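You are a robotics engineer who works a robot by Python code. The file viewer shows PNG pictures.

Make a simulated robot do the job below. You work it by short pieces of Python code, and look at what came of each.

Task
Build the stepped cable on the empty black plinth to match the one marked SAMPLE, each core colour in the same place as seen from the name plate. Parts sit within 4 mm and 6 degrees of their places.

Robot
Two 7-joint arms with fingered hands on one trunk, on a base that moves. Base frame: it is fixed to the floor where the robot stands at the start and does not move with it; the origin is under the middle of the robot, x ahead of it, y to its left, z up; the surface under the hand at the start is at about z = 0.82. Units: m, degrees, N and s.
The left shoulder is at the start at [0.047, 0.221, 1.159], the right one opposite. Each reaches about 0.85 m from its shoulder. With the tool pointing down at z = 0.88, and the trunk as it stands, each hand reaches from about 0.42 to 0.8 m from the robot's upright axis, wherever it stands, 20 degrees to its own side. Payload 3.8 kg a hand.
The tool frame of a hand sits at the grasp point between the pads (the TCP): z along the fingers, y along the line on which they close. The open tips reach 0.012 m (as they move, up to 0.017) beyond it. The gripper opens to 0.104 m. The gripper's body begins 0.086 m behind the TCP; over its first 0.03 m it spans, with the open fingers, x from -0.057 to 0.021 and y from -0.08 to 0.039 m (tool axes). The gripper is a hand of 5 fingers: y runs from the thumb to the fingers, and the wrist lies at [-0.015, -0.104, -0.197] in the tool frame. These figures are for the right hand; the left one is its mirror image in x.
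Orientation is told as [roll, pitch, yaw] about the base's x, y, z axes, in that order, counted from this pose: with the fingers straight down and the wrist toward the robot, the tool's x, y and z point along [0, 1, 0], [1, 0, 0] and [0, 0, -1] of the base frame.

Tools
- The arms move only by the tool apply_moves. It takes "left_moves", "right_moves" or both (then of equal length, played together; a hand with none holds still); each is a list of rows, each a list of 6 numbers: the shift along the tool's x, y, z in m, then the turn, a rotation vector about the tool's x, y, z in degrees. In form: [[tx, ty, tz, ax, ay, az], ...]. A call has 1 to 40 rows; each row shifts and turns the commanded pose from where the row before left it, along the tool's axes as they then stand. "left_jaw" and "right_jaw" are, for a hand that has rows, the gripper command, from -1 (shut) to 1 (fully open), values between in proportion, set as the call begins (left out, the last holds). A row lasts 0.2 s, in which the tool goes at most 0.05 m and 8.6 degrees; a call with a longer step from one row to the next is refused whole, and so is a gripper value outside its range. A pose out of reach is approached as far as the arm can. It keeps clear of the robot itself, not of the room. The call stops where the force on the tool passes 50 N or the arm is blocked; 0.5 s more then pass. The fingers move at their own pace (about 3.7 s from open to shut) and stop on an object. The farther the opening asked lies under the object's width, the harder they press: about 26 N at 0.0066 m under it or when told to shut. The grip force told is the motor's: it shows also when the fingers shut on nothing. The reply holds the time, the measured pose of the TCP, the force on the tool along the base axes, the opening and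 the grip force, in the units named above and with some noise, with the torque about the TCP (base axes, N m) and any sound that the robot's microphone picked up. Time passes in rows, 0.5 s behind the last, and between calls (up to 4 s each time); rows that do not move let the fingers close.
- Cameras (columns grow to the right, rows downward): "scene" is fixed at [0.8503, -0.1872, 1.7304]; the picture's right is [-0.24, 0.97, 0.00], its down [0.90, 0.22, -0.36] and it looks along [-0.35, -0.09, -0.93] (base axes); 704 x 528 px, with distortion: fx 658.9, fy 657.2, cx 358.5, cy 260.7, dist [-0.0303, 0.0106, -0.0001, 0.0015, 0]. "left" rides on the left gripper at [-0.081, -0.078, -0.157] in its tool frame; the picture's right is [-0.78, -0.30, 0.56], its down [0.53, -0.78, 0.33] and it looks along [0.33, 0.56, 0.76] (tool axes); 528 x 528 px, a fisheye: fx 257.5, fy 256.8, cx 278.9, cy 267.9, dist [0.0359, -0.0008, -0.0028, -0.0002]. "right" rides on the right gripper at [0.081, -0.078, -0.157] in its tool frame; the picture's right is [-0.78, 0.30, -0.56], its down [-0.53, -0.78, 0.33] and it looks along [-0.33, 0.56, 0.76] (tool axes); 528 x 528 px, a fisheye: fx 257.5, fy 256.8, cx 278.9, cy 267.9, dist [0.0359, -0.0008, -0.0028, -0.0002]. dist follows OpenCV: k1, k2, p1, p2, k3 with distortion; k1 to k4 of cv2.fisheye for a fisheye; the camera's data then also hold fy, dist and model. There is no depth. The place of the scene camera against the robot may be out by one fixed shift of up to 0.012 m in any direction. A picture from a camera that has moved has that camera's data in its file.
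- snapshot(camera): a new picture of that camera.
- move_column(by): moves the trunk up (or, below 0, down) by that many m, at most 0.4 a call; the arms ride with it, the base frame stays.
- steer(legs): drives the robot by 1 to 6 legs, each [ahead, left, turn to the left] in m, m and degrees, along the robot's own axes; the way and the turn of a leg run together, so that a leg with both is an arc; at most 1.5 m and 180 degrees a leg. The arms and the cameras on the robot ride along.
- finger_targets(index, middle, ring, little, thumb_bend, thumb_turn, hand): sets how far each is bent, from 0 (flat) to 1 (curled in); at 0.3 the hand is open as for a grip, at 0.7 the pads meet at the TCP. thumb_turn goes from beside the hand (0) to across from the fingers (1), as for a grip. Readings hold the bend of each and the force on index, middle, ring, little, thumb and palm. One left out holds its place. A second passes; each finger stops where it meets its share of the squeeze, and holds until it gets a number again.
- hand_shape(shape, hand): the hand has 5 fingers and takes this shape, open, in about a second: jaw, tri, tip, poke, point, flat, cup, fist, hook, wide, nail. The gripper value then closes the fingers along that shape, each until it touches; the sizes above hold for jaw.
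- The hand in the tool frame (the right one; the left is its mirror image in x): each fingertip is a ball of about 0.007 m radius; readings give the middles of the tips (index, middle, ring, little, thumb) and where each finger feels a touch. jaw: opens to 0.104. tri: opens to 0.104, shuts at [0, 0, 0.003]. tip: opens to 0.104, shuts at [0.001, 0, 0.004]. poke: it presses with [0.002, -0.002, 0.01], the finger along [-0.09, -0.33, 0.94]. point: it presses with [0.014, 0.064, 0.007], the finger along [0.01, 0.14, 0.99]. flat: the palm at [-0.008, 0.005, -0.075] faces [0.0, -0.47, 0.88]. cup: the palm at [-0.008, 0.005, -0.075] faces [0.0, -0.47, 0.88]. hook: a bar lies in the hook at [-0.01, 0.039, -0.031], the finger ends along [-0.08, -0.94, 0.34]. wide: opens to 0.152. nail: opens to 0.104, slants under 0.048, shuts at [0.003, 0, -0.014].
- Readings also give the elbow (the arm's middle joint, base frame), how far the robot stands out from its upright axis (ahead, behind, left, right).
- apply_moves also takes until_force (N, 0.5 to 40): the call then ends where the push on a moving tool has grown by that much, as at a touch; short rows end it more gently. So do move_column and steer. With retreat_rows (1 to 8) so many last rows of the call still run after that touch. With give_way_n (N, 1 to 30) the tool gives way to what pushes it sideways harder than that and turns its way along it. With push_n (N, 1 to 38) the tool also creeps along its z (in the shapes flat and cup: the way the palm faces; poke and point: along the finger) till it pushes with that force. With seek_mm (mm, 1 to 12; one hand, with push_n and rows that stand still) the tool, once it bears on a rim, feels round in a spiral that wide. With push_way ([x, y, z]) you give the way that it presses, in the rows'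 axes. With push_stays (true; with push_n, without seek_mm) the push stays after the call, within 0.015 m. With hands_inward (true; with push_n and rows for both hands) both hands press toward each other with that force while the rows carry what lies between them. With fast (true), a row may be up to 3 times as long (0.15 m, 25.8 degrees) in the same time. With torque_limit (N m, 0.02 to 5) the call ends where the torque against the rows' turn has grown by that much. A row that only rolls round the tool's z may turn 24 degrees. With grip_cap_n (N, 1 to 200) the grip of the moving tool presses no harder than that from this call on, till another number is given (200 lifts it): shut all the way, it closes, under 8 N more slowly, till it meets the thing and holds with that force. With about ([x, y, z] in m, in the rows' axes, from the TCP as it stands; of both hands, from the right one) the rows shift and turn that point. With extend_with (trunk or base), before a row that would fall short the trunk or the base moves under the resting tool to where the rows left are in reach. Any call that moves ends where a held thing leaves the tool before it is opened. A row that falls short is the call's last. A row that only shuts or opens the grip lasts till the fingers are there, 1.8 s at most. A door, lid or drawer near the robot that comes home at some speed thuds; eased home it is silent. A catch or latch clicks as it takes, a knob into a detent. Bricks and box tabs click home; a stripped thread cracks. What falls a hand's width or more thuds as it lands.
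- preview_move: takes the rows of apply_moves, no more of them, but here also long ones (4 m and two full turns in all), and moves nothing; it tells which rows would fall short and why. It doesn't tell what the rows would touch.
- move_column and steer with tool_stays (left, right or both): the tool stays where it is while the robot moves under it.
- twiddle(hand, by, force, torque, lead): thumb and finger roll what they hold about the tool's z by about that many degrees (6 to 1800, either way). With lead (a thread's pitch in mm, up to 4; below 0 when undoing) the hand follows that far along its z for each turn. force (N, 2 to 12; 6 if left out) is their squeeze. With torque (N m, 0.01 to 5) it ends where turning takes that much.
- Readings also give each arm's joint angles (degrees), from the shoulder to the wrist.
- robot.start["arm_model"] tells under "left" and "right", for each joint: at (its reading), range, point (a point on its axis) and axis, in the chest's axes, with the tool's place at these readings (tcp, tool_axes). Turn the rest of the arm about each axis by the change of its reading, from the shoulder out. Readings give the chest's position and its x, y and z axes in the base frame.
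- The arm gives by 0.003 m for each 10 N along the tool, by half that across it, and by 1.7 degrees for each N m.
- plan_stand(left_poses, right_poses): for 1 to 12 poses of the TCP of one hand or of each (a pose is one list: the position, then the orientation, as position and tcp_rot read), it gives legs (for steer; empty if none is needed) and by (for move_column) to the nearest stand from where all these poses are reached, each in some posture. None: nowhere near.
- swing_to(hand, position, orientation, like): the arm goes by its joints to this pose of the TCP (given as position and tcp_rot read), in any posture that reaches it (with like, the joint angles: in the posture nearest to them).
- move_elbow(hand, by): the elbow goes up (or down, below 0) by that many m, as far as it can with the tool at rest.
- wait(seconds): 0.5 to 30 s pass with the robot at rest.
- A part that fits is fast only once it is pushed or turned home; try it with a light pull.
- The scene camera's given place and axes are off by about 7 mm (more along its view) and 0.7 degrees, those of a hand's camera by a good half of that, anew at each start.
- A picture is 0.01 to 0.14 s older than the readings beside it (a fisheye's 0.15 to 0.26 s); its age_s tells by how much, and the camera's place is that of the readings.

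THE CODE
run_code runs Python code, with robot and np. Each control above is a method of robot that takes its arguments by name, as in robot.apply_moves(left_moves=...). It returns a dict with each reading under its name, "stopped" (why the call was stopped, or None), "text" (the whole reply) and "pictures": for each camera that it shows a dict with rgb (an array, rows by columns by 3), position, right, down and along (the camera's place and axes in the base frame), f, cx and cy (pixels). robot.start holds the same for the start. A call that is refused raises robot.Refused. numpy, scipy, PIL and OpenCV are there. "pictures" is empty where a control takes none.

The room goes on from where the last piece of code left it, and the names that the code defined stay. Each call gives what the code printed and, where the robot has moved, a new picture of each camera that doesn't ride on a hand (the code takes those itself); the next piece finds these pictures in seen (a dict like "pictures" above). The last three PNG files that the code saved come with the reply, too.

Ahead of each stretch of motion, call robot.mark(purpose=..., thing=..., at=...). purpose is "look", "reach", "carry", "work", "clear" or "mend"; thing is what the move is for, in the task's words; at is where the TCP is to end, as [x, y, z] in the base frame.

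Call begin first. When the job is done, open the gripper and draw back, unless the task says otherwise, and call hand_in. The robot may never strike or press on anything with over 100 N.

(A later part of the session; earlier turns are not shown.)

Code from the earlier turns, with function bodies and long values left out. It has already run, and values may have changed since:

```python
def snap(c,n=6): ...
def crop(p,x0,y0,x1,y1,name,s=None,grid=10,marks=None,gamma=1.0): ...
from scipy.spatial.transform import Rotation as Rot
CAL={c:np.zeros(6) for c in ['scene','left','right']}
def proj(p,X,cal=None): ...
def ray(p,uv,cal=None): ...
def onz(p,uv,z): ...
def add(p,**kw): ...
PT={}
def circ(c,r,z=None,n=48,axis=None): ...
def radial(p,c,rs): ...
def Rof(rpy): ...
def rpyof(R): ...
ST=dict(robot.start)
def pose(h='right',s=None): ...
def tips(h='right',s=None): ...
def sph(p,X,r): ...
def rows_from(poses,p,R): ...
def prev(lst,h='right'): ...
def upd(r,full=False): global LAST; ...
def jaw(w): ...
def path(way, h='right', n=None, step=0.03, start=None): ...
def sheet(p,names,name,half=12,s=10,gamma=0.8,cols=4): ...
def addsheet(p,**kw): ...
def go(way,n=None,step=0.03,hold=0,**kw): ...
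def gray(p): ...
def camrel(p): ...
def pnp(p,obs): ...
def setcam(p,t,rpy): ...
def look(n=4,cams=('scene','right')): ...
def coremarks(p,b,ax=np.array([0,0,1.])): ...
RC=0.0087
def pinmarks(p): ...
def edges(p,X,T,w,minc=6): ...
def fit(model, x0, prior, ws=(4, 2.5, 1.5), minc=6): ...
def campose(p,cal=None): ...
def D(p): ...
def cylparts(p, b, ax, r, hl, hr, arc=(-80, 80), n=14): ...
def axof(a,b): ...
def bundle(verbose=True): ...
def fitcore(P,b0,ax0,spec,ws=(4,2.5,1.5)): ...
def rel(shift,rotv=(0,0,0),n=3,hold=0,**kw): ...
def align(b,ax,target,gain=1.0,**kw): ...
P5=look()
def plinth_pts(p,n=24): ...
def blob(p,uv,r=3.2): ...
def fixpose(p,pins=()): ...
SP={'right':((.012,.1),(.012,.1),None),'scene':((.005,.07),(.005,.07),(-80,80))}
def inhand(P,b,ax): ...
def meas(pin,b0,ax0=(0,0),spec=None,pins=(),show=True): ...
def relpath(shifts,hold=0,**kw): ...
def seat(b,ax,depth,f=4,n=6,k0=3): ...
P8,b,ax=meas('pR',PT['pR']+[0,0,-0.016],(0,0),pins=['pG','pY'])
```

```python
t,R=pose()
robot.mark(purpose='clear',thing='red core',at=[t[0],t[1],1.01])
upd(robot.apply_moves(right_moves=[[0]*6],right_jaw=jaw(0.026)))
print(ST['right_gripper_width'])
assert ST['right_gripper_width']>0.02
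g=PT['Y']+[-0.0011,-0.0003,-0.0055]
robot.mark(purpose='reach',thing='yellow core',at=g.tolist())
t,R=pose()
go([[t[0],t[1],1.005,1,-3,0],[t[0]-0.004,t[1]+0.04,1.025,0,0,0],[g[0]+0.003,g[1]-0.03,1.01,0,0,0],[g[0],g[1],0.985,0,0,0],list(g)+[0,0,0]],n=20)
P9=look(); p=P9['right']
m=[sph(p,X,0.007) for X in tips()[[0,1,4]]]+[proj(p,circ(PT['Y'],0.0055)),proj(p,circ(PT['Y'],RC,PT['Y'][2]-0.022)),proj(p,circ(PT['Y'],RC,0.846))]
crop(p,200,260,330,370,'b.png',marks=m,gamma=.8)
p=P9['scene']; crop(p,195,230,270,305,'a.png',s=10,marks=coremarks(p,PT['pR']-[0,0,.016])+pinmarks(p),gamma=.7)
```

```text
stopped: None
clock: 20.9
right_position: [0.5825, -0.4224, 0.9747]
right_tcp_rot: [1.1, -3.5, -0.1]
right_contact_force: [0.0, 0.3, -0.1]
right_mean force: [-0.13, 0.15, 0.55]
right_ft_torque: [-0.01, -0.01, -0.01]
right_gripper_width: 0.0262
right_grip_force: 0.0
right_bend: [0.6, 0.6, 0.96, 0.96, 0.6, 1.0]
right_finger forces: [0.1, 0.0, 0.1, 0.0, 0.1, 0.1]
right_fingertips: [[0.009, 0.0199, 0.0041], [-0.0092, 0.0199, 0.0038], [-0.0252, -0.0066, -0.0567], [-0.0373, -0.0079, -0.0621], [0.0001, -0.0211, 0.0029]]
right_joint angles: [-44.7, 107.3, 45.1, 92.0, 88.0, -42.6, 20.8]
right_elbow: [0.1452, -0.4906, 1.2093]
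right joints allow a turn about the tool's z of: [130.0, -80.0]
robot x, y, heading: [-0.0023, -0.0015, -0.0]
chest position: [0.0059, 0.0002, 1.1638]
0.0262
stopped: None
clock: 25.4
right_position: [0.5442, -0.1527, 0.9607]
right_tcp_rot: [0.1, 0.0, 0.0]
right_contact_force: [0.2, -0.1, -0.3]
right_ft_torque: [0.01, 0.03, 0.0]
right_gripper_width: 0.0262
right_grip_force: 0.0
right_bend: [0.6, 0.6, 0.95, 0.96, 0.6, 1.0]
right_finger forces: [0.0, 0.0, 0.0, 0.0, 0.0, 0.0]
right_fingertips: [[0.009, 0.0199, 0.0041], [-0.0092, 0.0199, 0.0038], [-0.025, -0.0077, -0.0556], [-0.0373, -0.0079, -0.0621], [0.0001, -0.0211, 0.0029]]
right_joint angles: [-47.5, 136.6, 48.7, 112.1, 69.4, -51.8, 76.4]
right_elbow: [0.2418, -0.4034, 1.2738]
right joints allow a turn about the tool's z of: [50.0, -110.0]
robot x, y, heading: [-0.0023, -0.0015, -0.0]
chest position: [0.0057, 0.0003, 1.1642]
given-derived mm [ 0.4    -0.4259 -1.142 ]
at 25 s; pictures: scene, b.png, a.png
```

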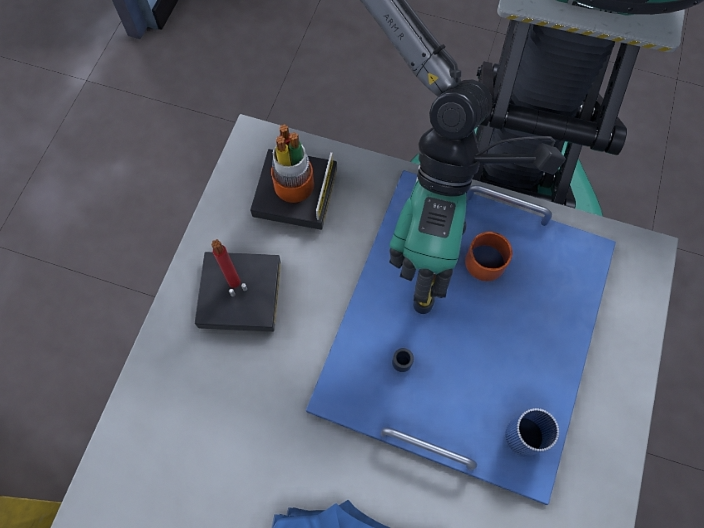

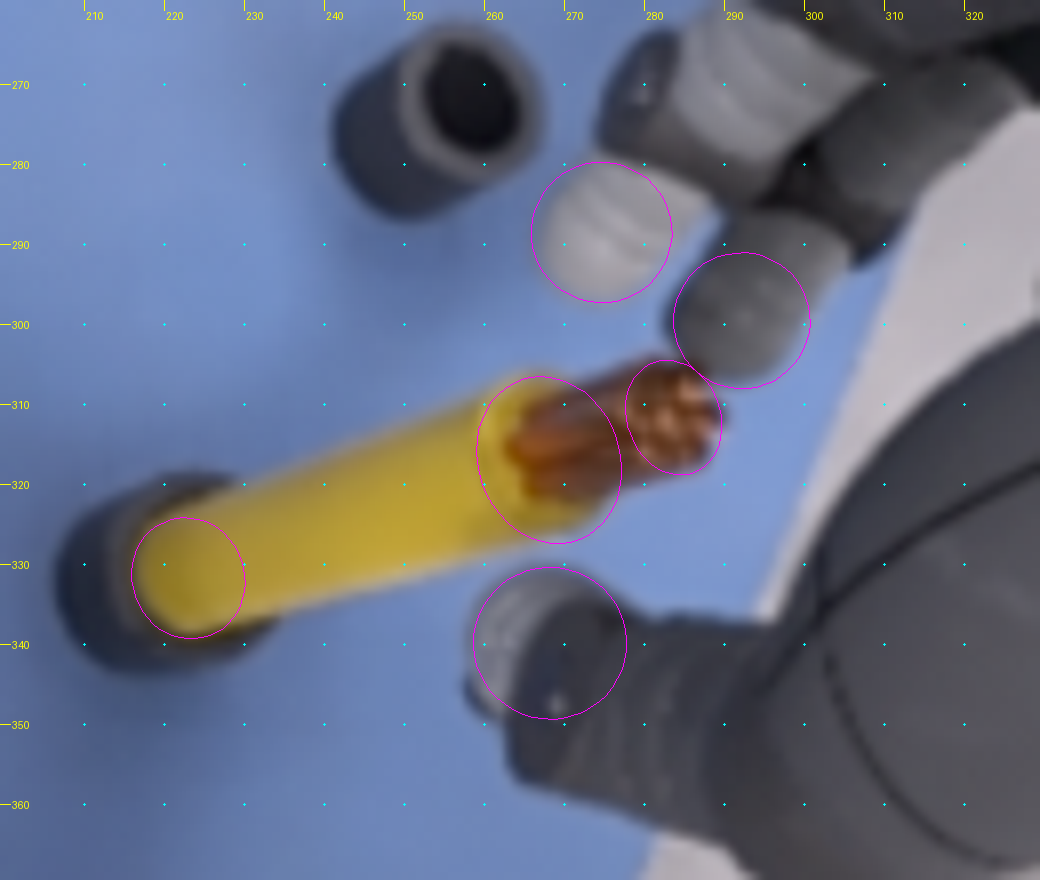

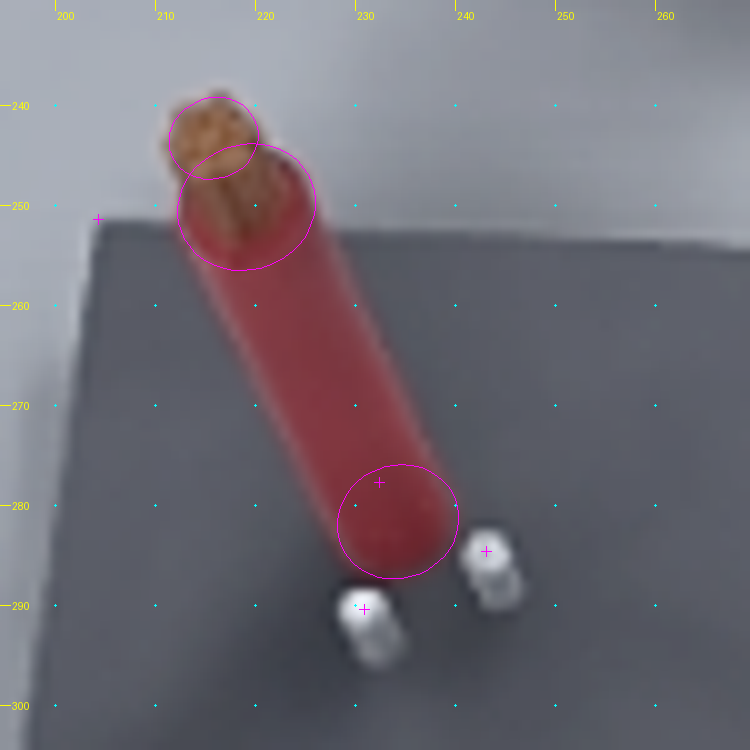

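```python
upd(robot.apply_moves(right_moves=[[0]*6]*2,right_jaw=-1,grip_cap_n=12))
upd(robot.wait(seconds=1.0))
ff=ST['right_finger forces']; assert min(ff[0],ff[1],ff[4])>1
t,R=pose()
def rpy_t(yaw,pitch): return list(rpyof(Rot.from_euler('z',yaw,degrees=True).as_matrix()@Rof([0,pitch,0])))
h=list(PT['pY']+[0.011,0.005,0.133+0.008])
robot.mark(purpose='carry',thing='yellow core',at=[float(PT['pY'][0]),float(PT['pY'][1]),0.975])
go([[t[0],t[1],0.99,0,0,0],[t[0]+0.012,t[1]-0.035,1.02,0,0,-5],[h[0],h[1]+0.025,1.016]+rpy_t(-42,-2),h+rpy_t(-45,-2.5)],n=20,hold=3)
P10=look()
mp=fixpose(P10['right'],['pG'])
t,R=pose(); b=t+R@[0,-0.004,0.134]
p=P10['right']; crop(p,150,260,310,400,'a.png',marks=coremarks(p,b)+pinmarks(p)+mp,gamma=.8)
p=P10['scene']; crop(p,185,225,290,335,'b.png',marks=coremarks(p,b)+pinmarks(p),gamma=.7)
```

```text
stopped: None
clock: 27.5
right_position: [0.5443, -0.153, 0.9606]
right_tcp_rot: [0.1, -0.1, 0.0]
right_contact_force: [-0.1, -0.6, -0.1]
right_mean force: [-0.06, 0.04, 0.09]
right_ft_torque: [-0.01, 0.03, 0.0]
right_gripper_width: 0.0
right_grip_force: 10.3
right_bend: [0.68, 0.7, 1.0, 1.0, 0.69, 1.0]
right_finger forces: [5.2, 4.8, 0.1, 0.0, 9.2, 0.1]
right_fingertips: [[0.0095, 0.0071, 0.0055], [-0.0089, 0.0069, 0.0037], [-0.0254, -0.0082, -0.0624], [-0.0359, -0.0083, -0.0678], [-0.0003, -0.0097, 0.0029]]
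right_touch: [[0.0056, 0.005, 0.0057], [-0.0057, 0.0041, 0.0052], -, -, [-0.0002, -0.0046, 0.0026]]
right_joint angles: [-47.6, 136.6, 48.6, 112.1, 69.3, -51.7, 76.5]
right_elbow: [0.2447, -0.4054, 1.2761]
right joints allow a turn about the tool's z of: [50.0, -110.0]
robot x, y, heading: [-0.0023, -0.0015, -0.0]
chest position: [0.0058, 0.0003, 1.1641]
stopped: None
clock: 28.5
right_position: [0.5443, -0.153, 0.9605]
right_tcp_rot: [0.1, -0.1, 0.0]
right_contact_force: [0.7, -0.1, -0.4]
right_mean force: [0.01, 0.29, 0.11]
right_ft_torque: [0.0, -0.01, -0.05]
right_gripper_width: 0.0005
right_grip_force: 11.8
right_bend: [0.69, 0.7, 1.0, 1.0, 0.69, 1.0]
right_finger forces: [7.6, 6.4, 0.0, 0.0, 11.5, 0.0]
right_fingertips: [[0.0088, 0.0072, 0.0037], [-0.0089, 0.0069, 0.0037], [-0.0247, -0.0043, -0.0655], [-0.0362, -0.0052, -0.0703], [-0.0003, -0.0094, 0.0031]]
right_touch: [[0.0055, 0.0046, 0.0044], [-0.0046, 0.0042, 0.0045], -, -, [-0.0002, -0.0035, 0.0035]]
right_joint angles: [-47.6, 136.6, 48.6, 112.1, 69.3, -51.7, 76.5]
right_elbow: [0.2447, -0.4054, 1.2761]
robot x, y, heading: [-0.0023, -0.0015, -0.0]
chest position: [0.0059, 0.0003, 1.1641]
stopped: None
clock: 33.4
right_position: [0.6162, -0.4126, 0.9969]
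right_tcp_rot: [-0.3, -2.2, -44.9]
right_contact_force: [0.0, -0.8, -0.7]
right_mean force: [-0.18, -0.01, -1.33]
right_ft_torque: [0.01, 0.0, 0.0]
right_gripper_width: 0.0
right_grip_force: 12.2
right_bend: [0.68, 0.7, 1.0, 1.0, 0.69, 1.0]
right_finger forces: [8.7, 7.1, 0.1, 0.0, 11.8, 0.0]
right_fingertips: [[0.0084, 0.0061, 0.0048], [-0.0089, 0.0069, 0.0037], [-0.0247, -0.0043, -0.0655], [-0.0362, -0.0052, -0.0703], [0.0001, -0.01, 0.0028]]
right_touch: [[0.0053, 0.0042, 0.0053], [-0.0053, 0.0038, 0.005], -, -, [0.0003, -0.0048, 0.0027]]
right_joint angles: [-45.0, 129.4, 40.7, 85.3, 74.8, -63.5, 81.0]
right_elbow: [0.2191, -0.4356, 1.2634]
right joints allow a turn about the tool's z of: [60.0, -110.0]
robot x, y, heading: [-0.0023, -0.0015, -0.0]
chest position: [0.0061, 0.0002, 1.1638]
given-derived mm [-0.97   -1.6417  0.1424]
fit n 68 med abs px 0.09040439621379222
pic pose fix [ 1.18 -0.56 -1.88] [-0.   -0.07 -0.01] bias -0.08795155327668265
pG blob-pred [ 0.6287 -0.0371]
at 33 s; pictures: scene, a.png, b.png
```

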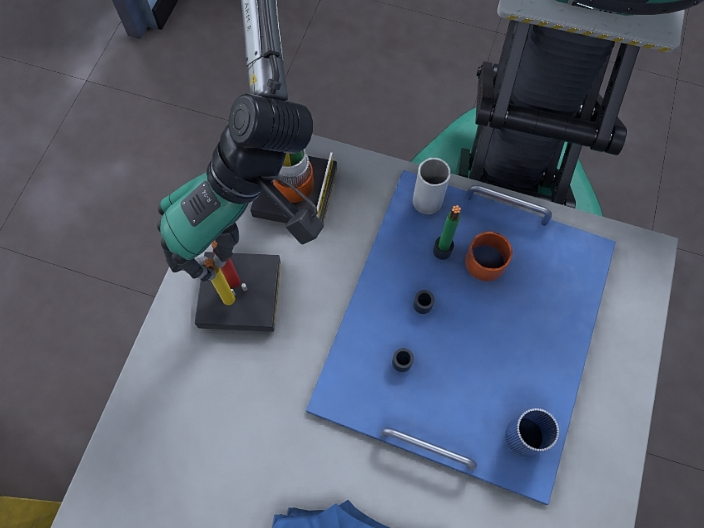

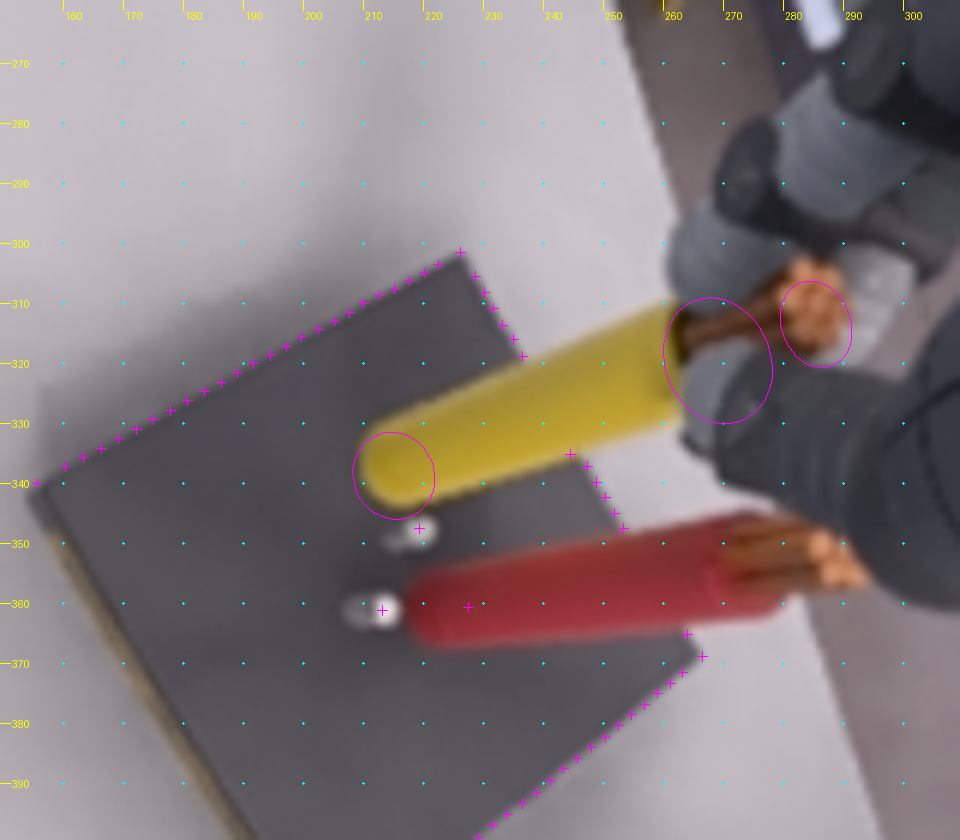

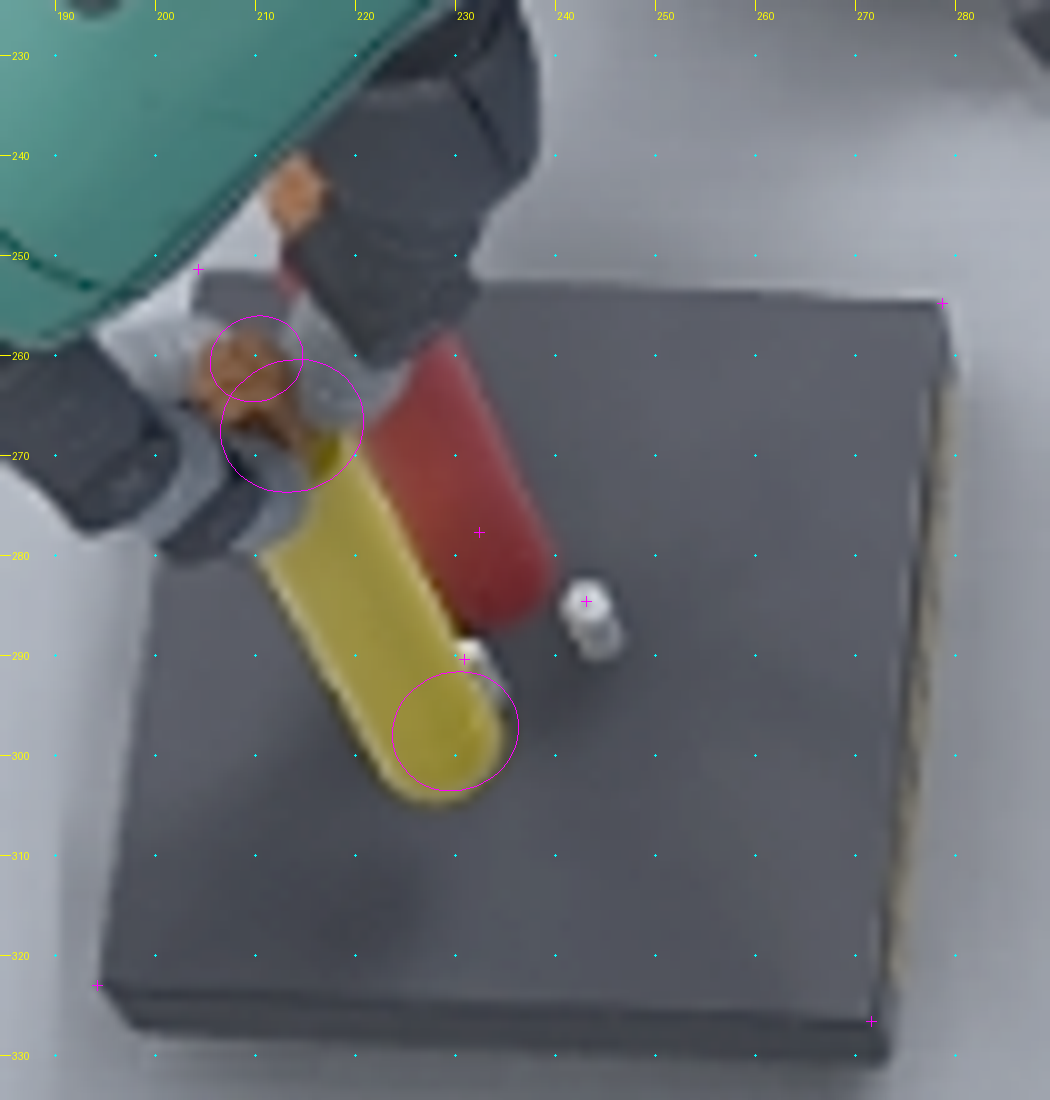

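```python
SPY={'right':((.012,.1),(.012,.1),(-70,70)),'scene':((.005,.07),(.005,.07),(-80,80))}
for n in ['pG','pY']:
    uv=proj(P10['right'],PT[n])[0]; print(n,blob(P10['right'],uv)-uv)
b,ax,mk=fitcore(P10,b+[0.002,-0.002,0],[0,0],SPY); print('foot-pin',(b-PT['pY'])*1000,'top',b+ax*.139); inhand(P10,b,ax)
p=P10['right']; crop(p,190,290,300,380,'a.png',marks=coremarks(p,b,ax)+coremarks(p,PT['pR']-[0,0,.016])+pinmarks(p)+mk['right'],gamma=.8)
p=P10['scene']; crop(p,190,245,260,315,'b.png',s=12,marks=coremarks(p,b,ax)+pinmarks(p)+mk['scene'],gamma=.7)
```

```text
pG [ 0.6287 -0.0371]
pY [0.2168 0.3132]
fit n 87 med abs px 0.08435302035171492
foot [ 0.6186 -0.4157  0.8633] tilt deg [-0.0907 -0.0892] r 0.008564086506771927 bias [ 0.0198 -0.1888] sd mm [0.1221 0.2172 0.631 ]
foot-pin [13.8569  1.6557  5.8145] top [ 0.6183 -0.416   1.0023]
in hand: foot mm [ -0.5529  -2.65   131.696 ] axis [-0.3794  2.2514]
at 33 s; pictures: a.png, b.png
```

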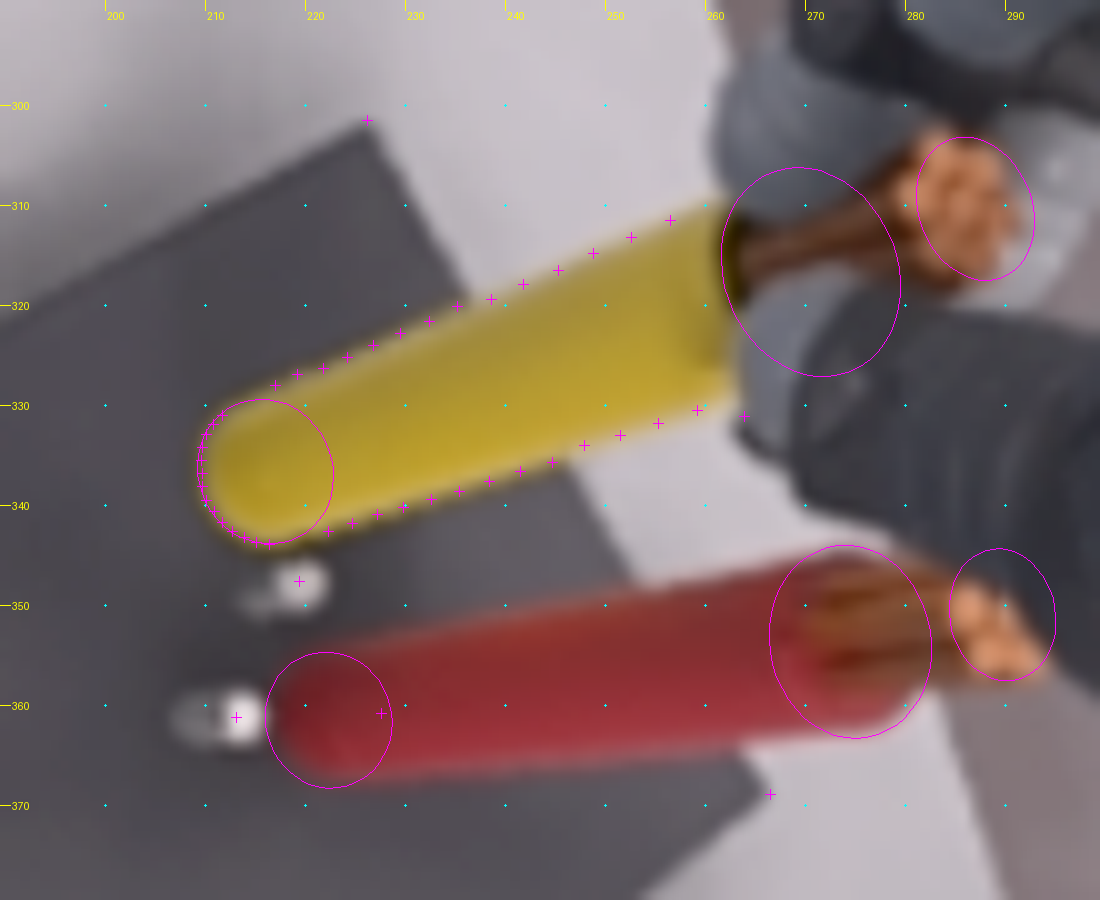

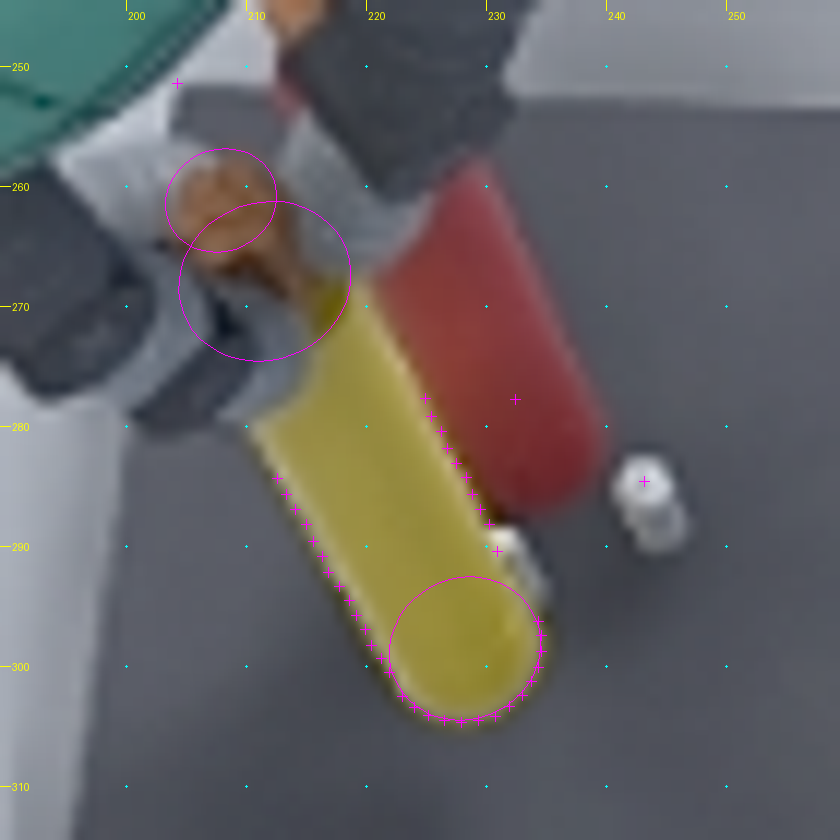

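```python
rel([-0.0137,-0.0019,-0.002],n=4,hold=2)
SPY={'right':((.012,.1),(.012,.1),(-70,70)),'scene':((.005,.07),(.005,.07),(-80,80))}
P11,b,ax=meas('pY',PT['pY']+[0,0,0.0035],(0,0),spec=SPY,pins=['pG'])
```

```text
stopped: None
clock: 34.7
right_position: [0.6049, -0.4139, 0.9951]
right_tcp_rot: [-0.3, -2.3, -44.9]
right_contact_force: [-0.1, 0.5, -1.1]
right_mean force: [0.09, 0.13, -1.05]
right_ft_torque: [-0.02, 0.01, -0.02]
right_gripper_width: 0.0
right_grip_force: 11.8
right_bend: [0.69, 0.7, 1.0, 1.0, 0.69, 1.0]
right_finger forces: [8.3, 6.9, 0.0, 0.1, 12.0, 0.0]
right_fingertips: [[0.0095, 0.0079, 0.004], [-0.0089, 0.0069, 0.0037], [-0.0247, -0.0043, -0.0655], [-0.0362, -0.0052, -0.0703], [-0.0011, -0.0102, 0.0025]]
right_touch: [[0.0047, 0.0041, 0.004], [-0.0047, 0.0044, 0.0041], -, -, [0.0002, -0.0036, 0.0029]]
right_joint angles: [-43.1, 127.1, 39.7, 89.1, 73.2, -64.3, 82.3]
right_elbow: [0.2084, -0.4454, 1.2628]
right joints allow a turn about the tool's z of: [60.0, -120.0]
robot x, y, heading: [-0.0023, -0.0015, -0.0]
chest position: [0.0061, 0.0001, 1.1638]
given-derived mm [-1.9804 -0.0307 -1.1107]
fit n 68 med abs px 0.09402927760058762
pic pose fix [ 0.26  0.06 -1.22] [ 0.01 -0.02  0.01] bias -0.08938960192714393
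pG blob-pred [-0.2627 -0.0836]
fit n 90 med abs px 0.10302150989914106
foot [ 0.6091 -0.4153  0.8635] tilt deg [-1.5058 -0.3064] r 0.008530043462662342 bias [-0.0322 -0.0808] sd mm [0.1222 0.1997 0.6109]
foot-pin [4.4097 2.0596 6.0188] top [ 0.6055 -0.4161  1.0025]
in hand: foot mm [  2.2826  -1.4113 130.3622] axis [-1.5586  1.4528]
at 35 s; pictures: scene, a.png, b.png
```

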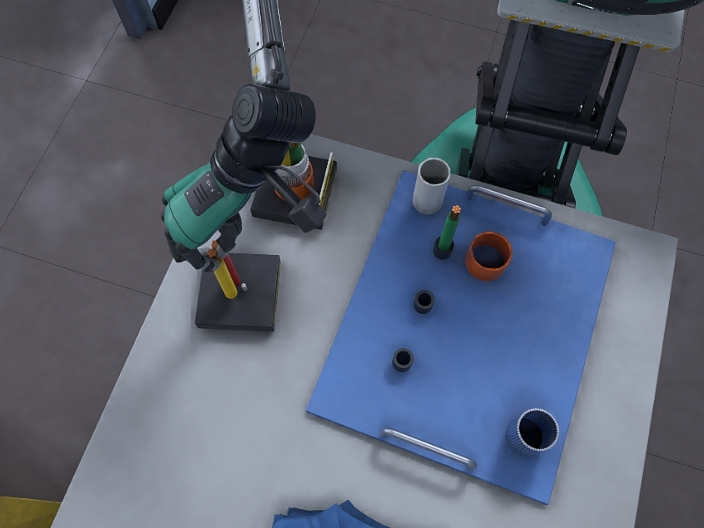

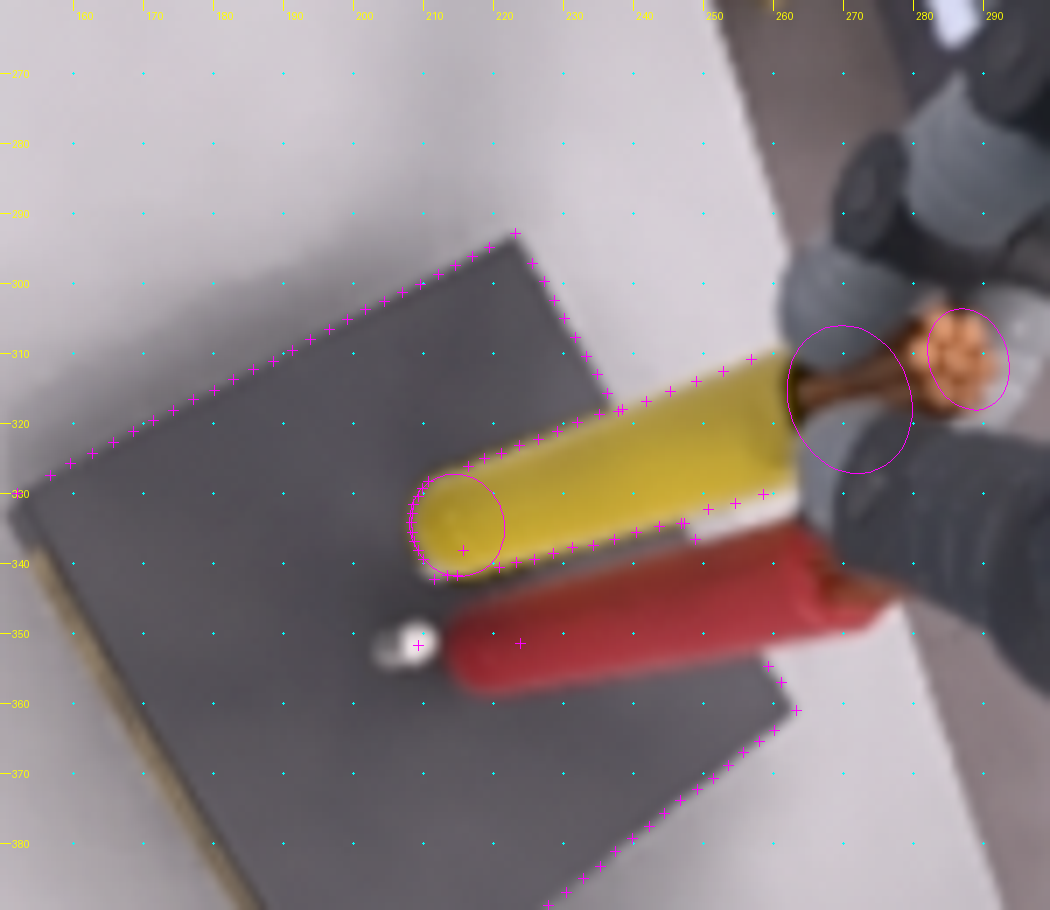

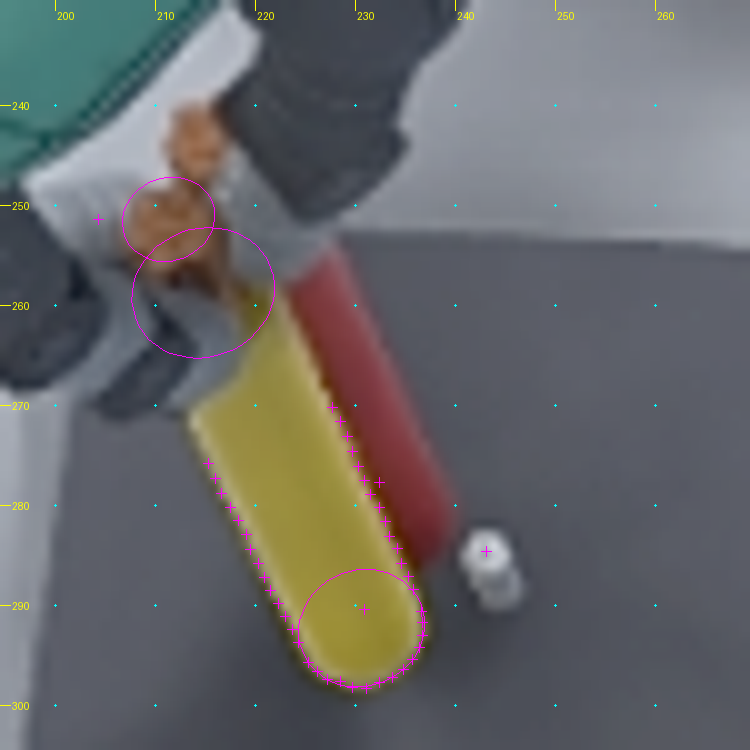

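```python
b2=b+[0,0,-0.002]
align(b2,ax,PT['pY']+[0,0,0.003],n=3,hold=1)
P12,b,ax=meas('pY',PT['pY']+[0,0,0.003],(0,0),spec=SPY,pins=['pG'])
```

```text
shift mm [-0.8998 -1.3454 -0.9639] rot [-0.3063  1.5053  0.    ]
stopped: None
clock: 35.6
right_position: [0.6039, -0.4152, 0.9954]
right_tcp_rot: [-1.3, -1.6, -44.9]
right_contact_force: [-0.1, -0.2, -0.9]
right_ft_torque: [-0.02, -0.04, 0.01]
right_gripper_width: 0.0
right_grip_force: 12.1
right_bend: [0.69, 0.7, 1.0, 1.0, 0.69, 1.0]
right_finger forces: [8.2, 6.8, 0.0, 0.0, 12.0, 0.0]
right_fingertips: [[0.0095, 0.0079, 0.004], [-0.0089, 0.0069, 0.0037], [-0.0247, -0.0043, -0.0655], [-0.0362, -0.0052, -0.0703], [-0.0011, -0.0102, 0.0025]]
right_touch: [[0.0057, 0.0049, 0.0044], [-0.0046, 0.0033, 0.0038], -, -, [-0.0007, -0.0043, 0.0034]]
right_joint angles: [-43.3, 127.6, 39.7, 88.2, 74.3, -65.0, 80.8]
right_elbow: [0.2095, -0.44, 1.2635]
right joints allow a turn about the tool's z of: [60.0, -120.0]
robot x, y, heading: [-0.0023, -0.0015, -0.0]
chest position: [0.0061, 0.0002, 1.1638]
given-derived mm [-2.5604 -0.902  -1.2694]
fit n 68 med abs px 0.05808382949453507
pic pose fix [ 0.34 -0.66 -1.73] [ 0.   -0.02 -0.04] bias -0.15240972055257673
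pG blob-pred [ 0.2134 -0.4355]
fit n 90 med abs px 0.10649556286371639
foot [ 0.6054 -0.4179  0.8638] tilt deg [-0.6952 -0.2499] r 0.008835660352166009 bias [0.0215 0.1249] sd mm [0.1205 0.2195 0.6751]
foot-pin [ 0.7339 -0.5043  6.3103] top [ 0.6037 -0.4185  1.0028]
in hand: foot mm [  2.2932  -1.3356 129.8304] axis [-1.9499  1.2947]
at 36 s; pictures: scene, a.png, b.png
```

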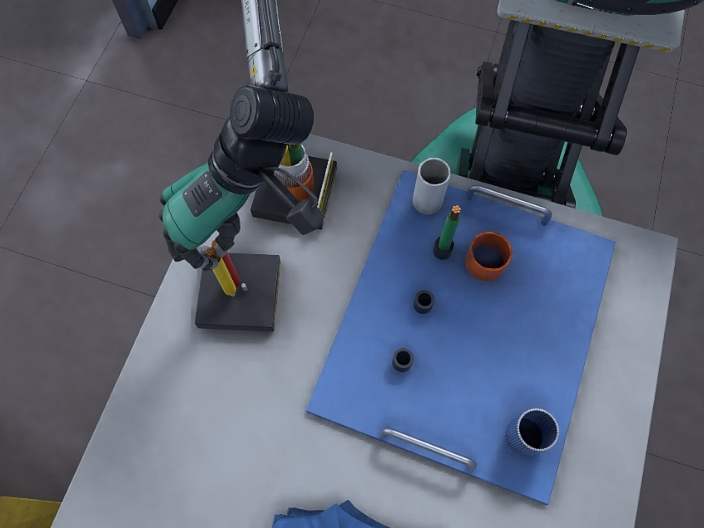

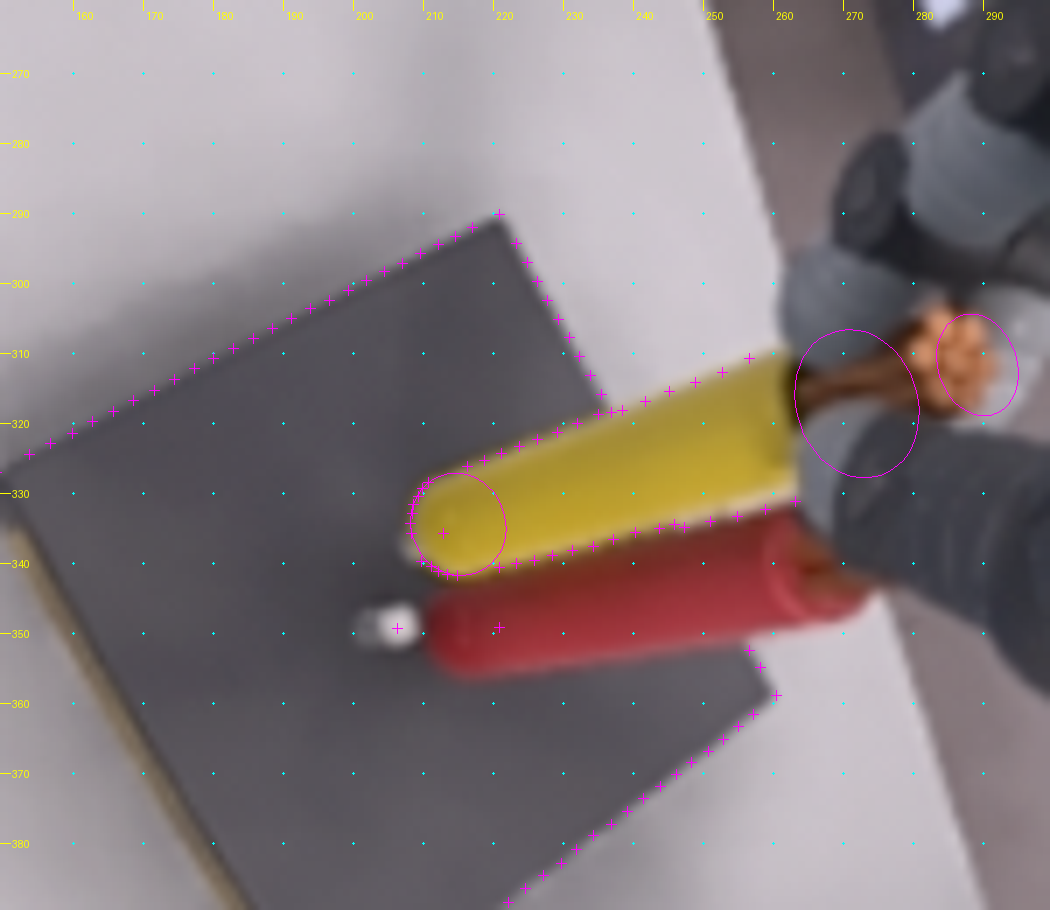

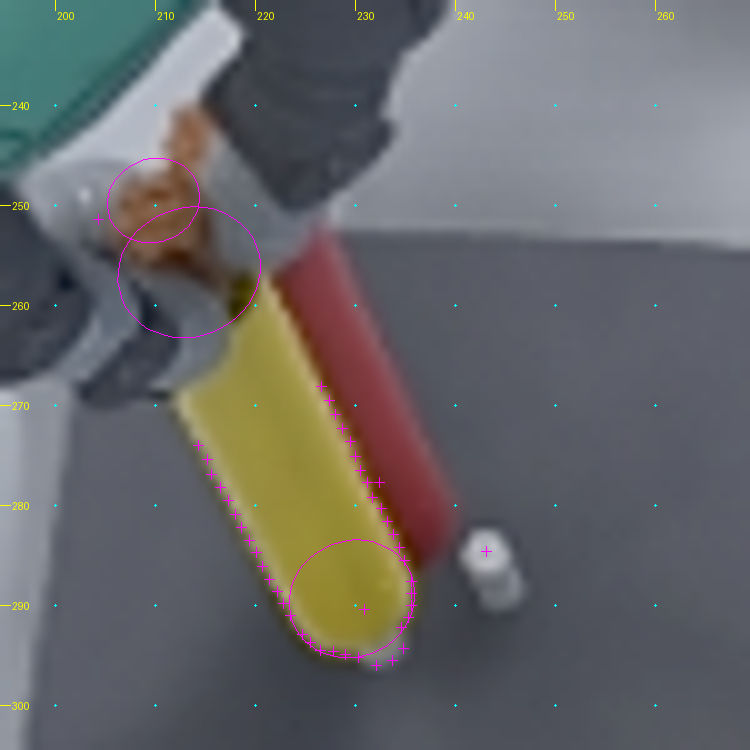

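```python
c=np.array([-0.0006,0.0005,0])
relpath([c+[0,0,-0.0015],c+[0,0,-0.004],c+[0,0,-0.006],c+[0,0,-0.008],c+[0.0004,0,-0.011],c+[0.0008,0,-0.014],c+[0.0012,0,-0.017],c+[0.0012,0,-0.0195],c+[0.0012,0,-0.0215],c+[0.0012,0,-0.023]],until_force=3)
P13,b,ax=meas('pY',pose()[0]+[0.001,-0.002,-0.133],(0,0),spec=SPY,pins=['pG'])
```

```text
stopped: stopped in row 10 (right hand): the force on the tool changed by as much as was asked; the commanded pose now lies on the row's line, as far along as the tool got
clock: 38.1
right_position: [0.6021, -0.4146, 0.9766]
right_tcp_rot: [-1.2, -1.6, -44.9]
right_contact_force: [0.7, 0.6, -1.0]
right_ft_torque: [0.0, -0.01, -0.04]
right_gripper_width: 0.0
right_grip_force: 12.6
right_bend: [0.69, 0.7, 1.0, 1.0, 0.69, 1.0]
right_finger forces: [8.5, 7.1, 0.0, 0.0, 12.1, 0.1]
right_fingertips: [[0.009, 0.0056, 0.0039], [-0.0089, 0.0069, 0.0037], [-0.0247, -0.0043, -0.0655], [-0.0362, -0.0052, -0.0703], [-0.0011, -0.0102, 0.0025]]
right_touch: [[0.0049, 0.0047, 0.0036], [-0.0052, 0.0043, 0.0042], -, -, [0.0, -0.0047, 0.0031]]
right_joint angles: [-45.1, 127.8, 39.0, 88.3, 73.0, -63.2, 82.8]
right_elbow: [0.214, -0.4422, 1.2588]
right joints allow a turn about the tool's z of: [60.0, -110.0]
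robot x, y, heading: [-0.0023, -0.0015, -0.0]
chest position: [0.006, 0.0002, 1.1638]
stopped in row 10 (right hand): the force on the tool changed by as much as was asked; the commanded pose now lies on the row's line, as far along as the tool got
given-derived mm [ 0.8337  0.2869 -0.6175]
fit n 68 med abs px 0.09772445843735213
pic pose fix [ 1.03 -1.85 -2.66] [-0.03 -0.05 -0.03] bias -0.07077690664981572
pG blob-pred [0.5465 0.0659]
fit n 92 med abs px 0.07612955136198947
foot [ 0.6047 -0.418   0.8432] tilt deg [-0.6766 -0.7101] r 0.008814670170180835 bias [ 0.0581 -0.0237] sd mm [0.1202 0.2027 0.5673]
foot-pin [  0.0317  -0.5723 -14.2953] top [ 0.6031 -0.4197  0.9822]
in hand: foot mm [  2.7358  -1.6521 130.7451] axis [-2.164  1.674]
at 38 s; pictures: scene, a.png, b.png
```

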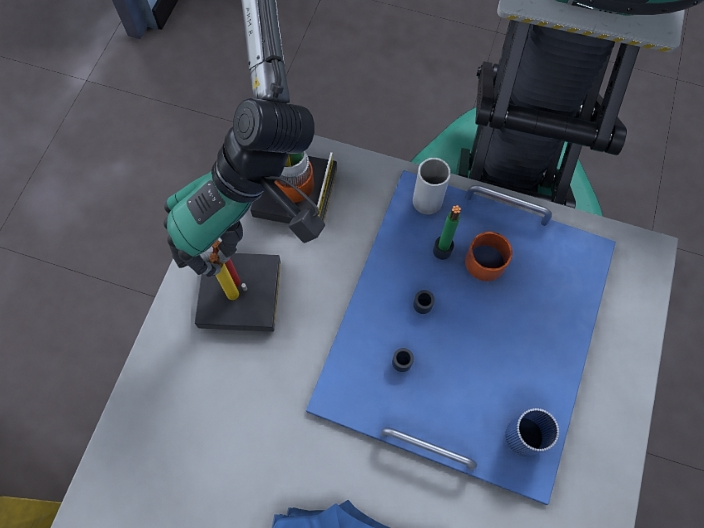

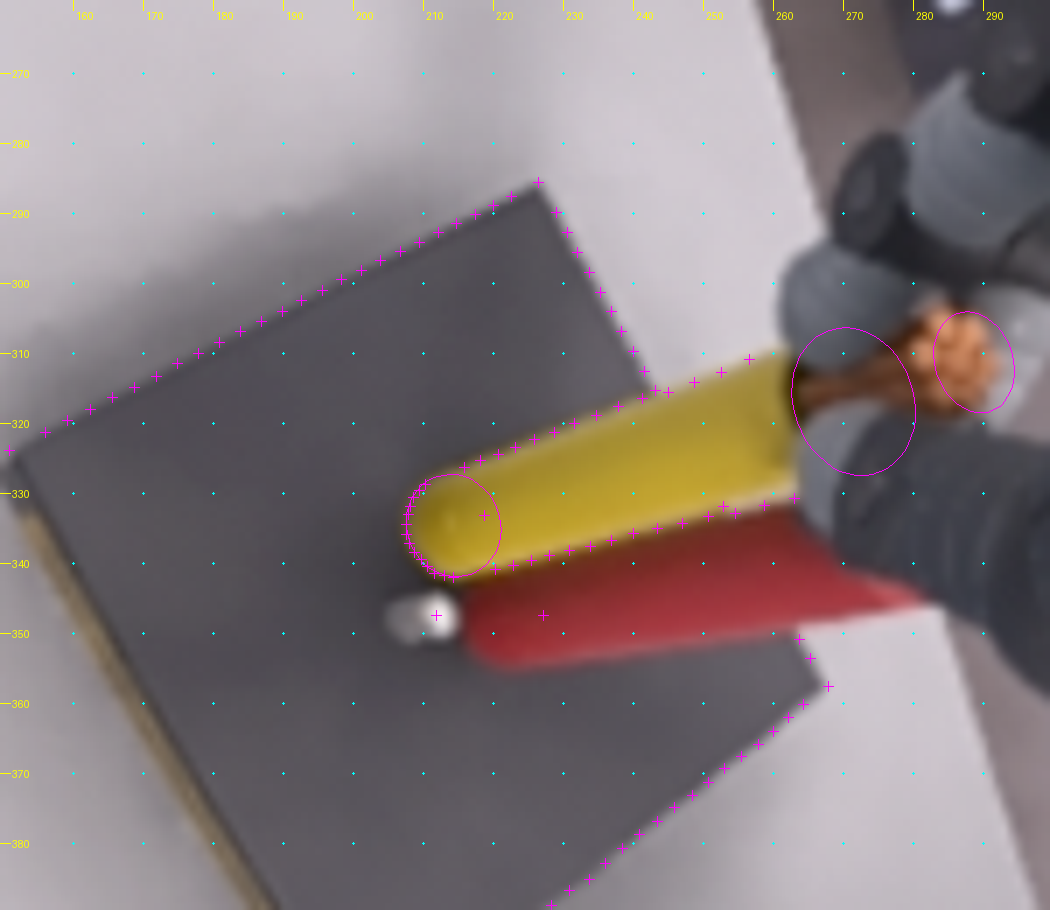

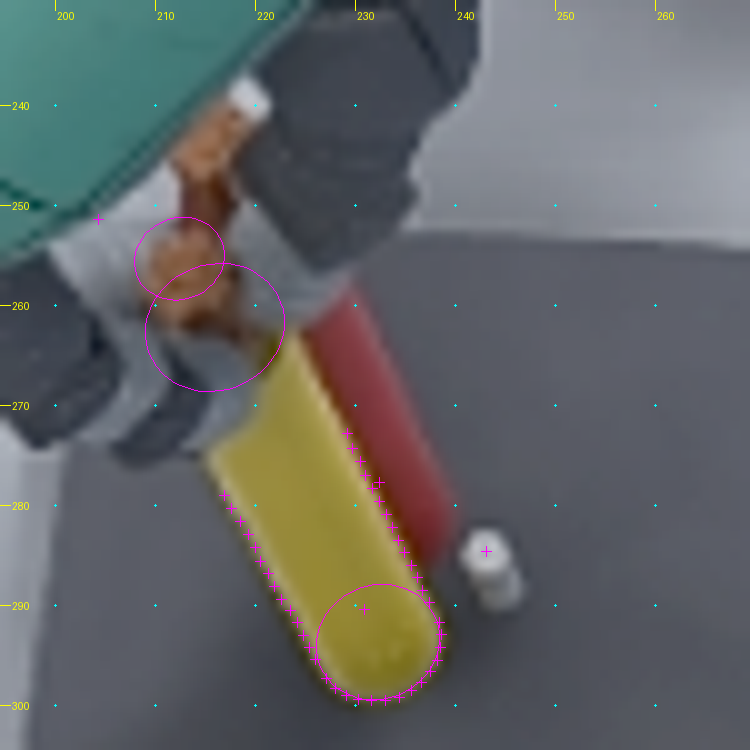

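```python
t,R=pose()
robot.mark(purpose='clear',thing='yellow core',at=[t[0],t[1],1.01])
upd(robot.apply_moves(right_moves=[[0]*6],right_jaw=jaw(0.024)))
assert ST['right_gripper_width']>0.02
g=PT['G']+[-0.0011,-0.0001,-0.002]
robot.mark(purpose='reach',thing='green core',at=g.tolist())
t,R=pose(); o=list(ST['right_tcp_rot'])
way=[[t[0],t[1],1.005]+o,[t[0]-0.02,t[1]+0.04,1.025,0,0,-38],[g[0]+0.015,g[1]-0.03,1.01,0,0,-3],[g[0],g[1],0.987,0,0,0],list(g)+[0,0,0]]
tx=robot.preview_move(right_moves=path(way,n=21))['text']; print(tx)
if 'every row' in tx:
    go(way,n=21)
    P14=look(); p=P14['right']
    m=[sph(p,X,0.007) for X in tips()[[0,1,4]]]+[proj(p,circ(PT['G'],0.0055)),proj(p,circ(PT['G'],RC,PT['G'][2]-0.022)),proj(p,circ(PT['G'],RC,0.846))]
    crop(p,200,260,330,370,'b.png',marks=m,gamma=.8)
    p=P14['scene']; crop(p,195,230,270,305,'a.png',s=10,marks=coremarks(p,PT['pR']-[0,0,.016])+coremarks(p,PT['pY']-[0,0,.016])+pinmarks(p),gamma=.7)
```

```text
stopped: None
clock: 39.8
right_position: [0.6021, -0.4145, 0.9763]
right_tcp_rot: [-1.2, -1.6, -44.9]
right_contact_force: [0.9, 0.6, -0.1]
right_mean force: [0.08, -0.17, -0.38]
right_ft_torque: [0.0, 0.01, 0.02]
right_gripper_width: 0.0248
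right_grip_force: 0.1
right_bend: [0.61, 0.61, 0.95, 0.96, 0.6, 1.0]
right_finger forces: [0.0, 0.0, 0.1, 0.0, 0.1, 0.0]
right_fingertips: [[0.0093, 0.0193, 0.0043], [-0.0086, 0.0192, 0.0044], [-0.0263, -0.0067, -0.0566], [-0.0364, -0.0077, -0.0621], [0.0003, -0.0195, 0.0036]]
right_joint angles: [-45.1, 127.8, 38.9, 88.4, 72.9, -63.2, 82.8]
right_elbow: [0.214, -0.4422, 1.2588]
right joints allow a turn about the tool's z of: [60.0, -110.0]
robot x, y, heading: [-0.0023, -0.0015, -0.0]
chest position: [0.0059, 0.0002, 1.1638]
every row is in reach
right fingertips at the last pose, as now bent (base frame): [[0.475, -0.135, 0.96], [0.475, -0.152, 0.96], [0.449, -0.169, 1.02], [0.448, -0.181, 1.026], [0.436, -0.144, 0.961]]
stopped: None
clock: 44.5
right_position: [0.4542, -0.1428, 0.9622]
right_tcp_rot: [-0.1, 0.1, 0.1]
right_contact_force: [0.4, 0.0, 0.1]
right_ft_torque: [0.0, 0.02, 0.02]
right_gripper_width: 0.0248
right_grip_force: 0.0
right_bend: [0.61, 0.61, 0.95, 0.96, 0.6, 1.0]
right_finger forces: [0.1, 0.0, 0.1, 0.0, 0.1, 0.0]
right_fingertips: [[0.0093, 0.0193, 0.0043], [-0.0086, 0.0192, 0.0044], [-0.0252, -0.0068, -0.0555], [-0.0364, -0.0077, -0.0621], [0.0003, -0.0195, 0.0036]]
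right_joint angles: [-39.3, 130.4, 45.3, 131.6, 64.3, -58.2, 87.7]
right_elbow: [0.2103, -0.4319, 1.2829]
right joints allow a turn about the tool's z of: [60.0, -160.0]
robot x, y, heading: [-0.0023, -0.0015, -0.0]
chest position: [0.0077, 0.0001, 1.1641]
given-derived mm [ 0.5687 -1.3379 -0.6936]
at 44 s; pictures: scene, b.png, a.png
```

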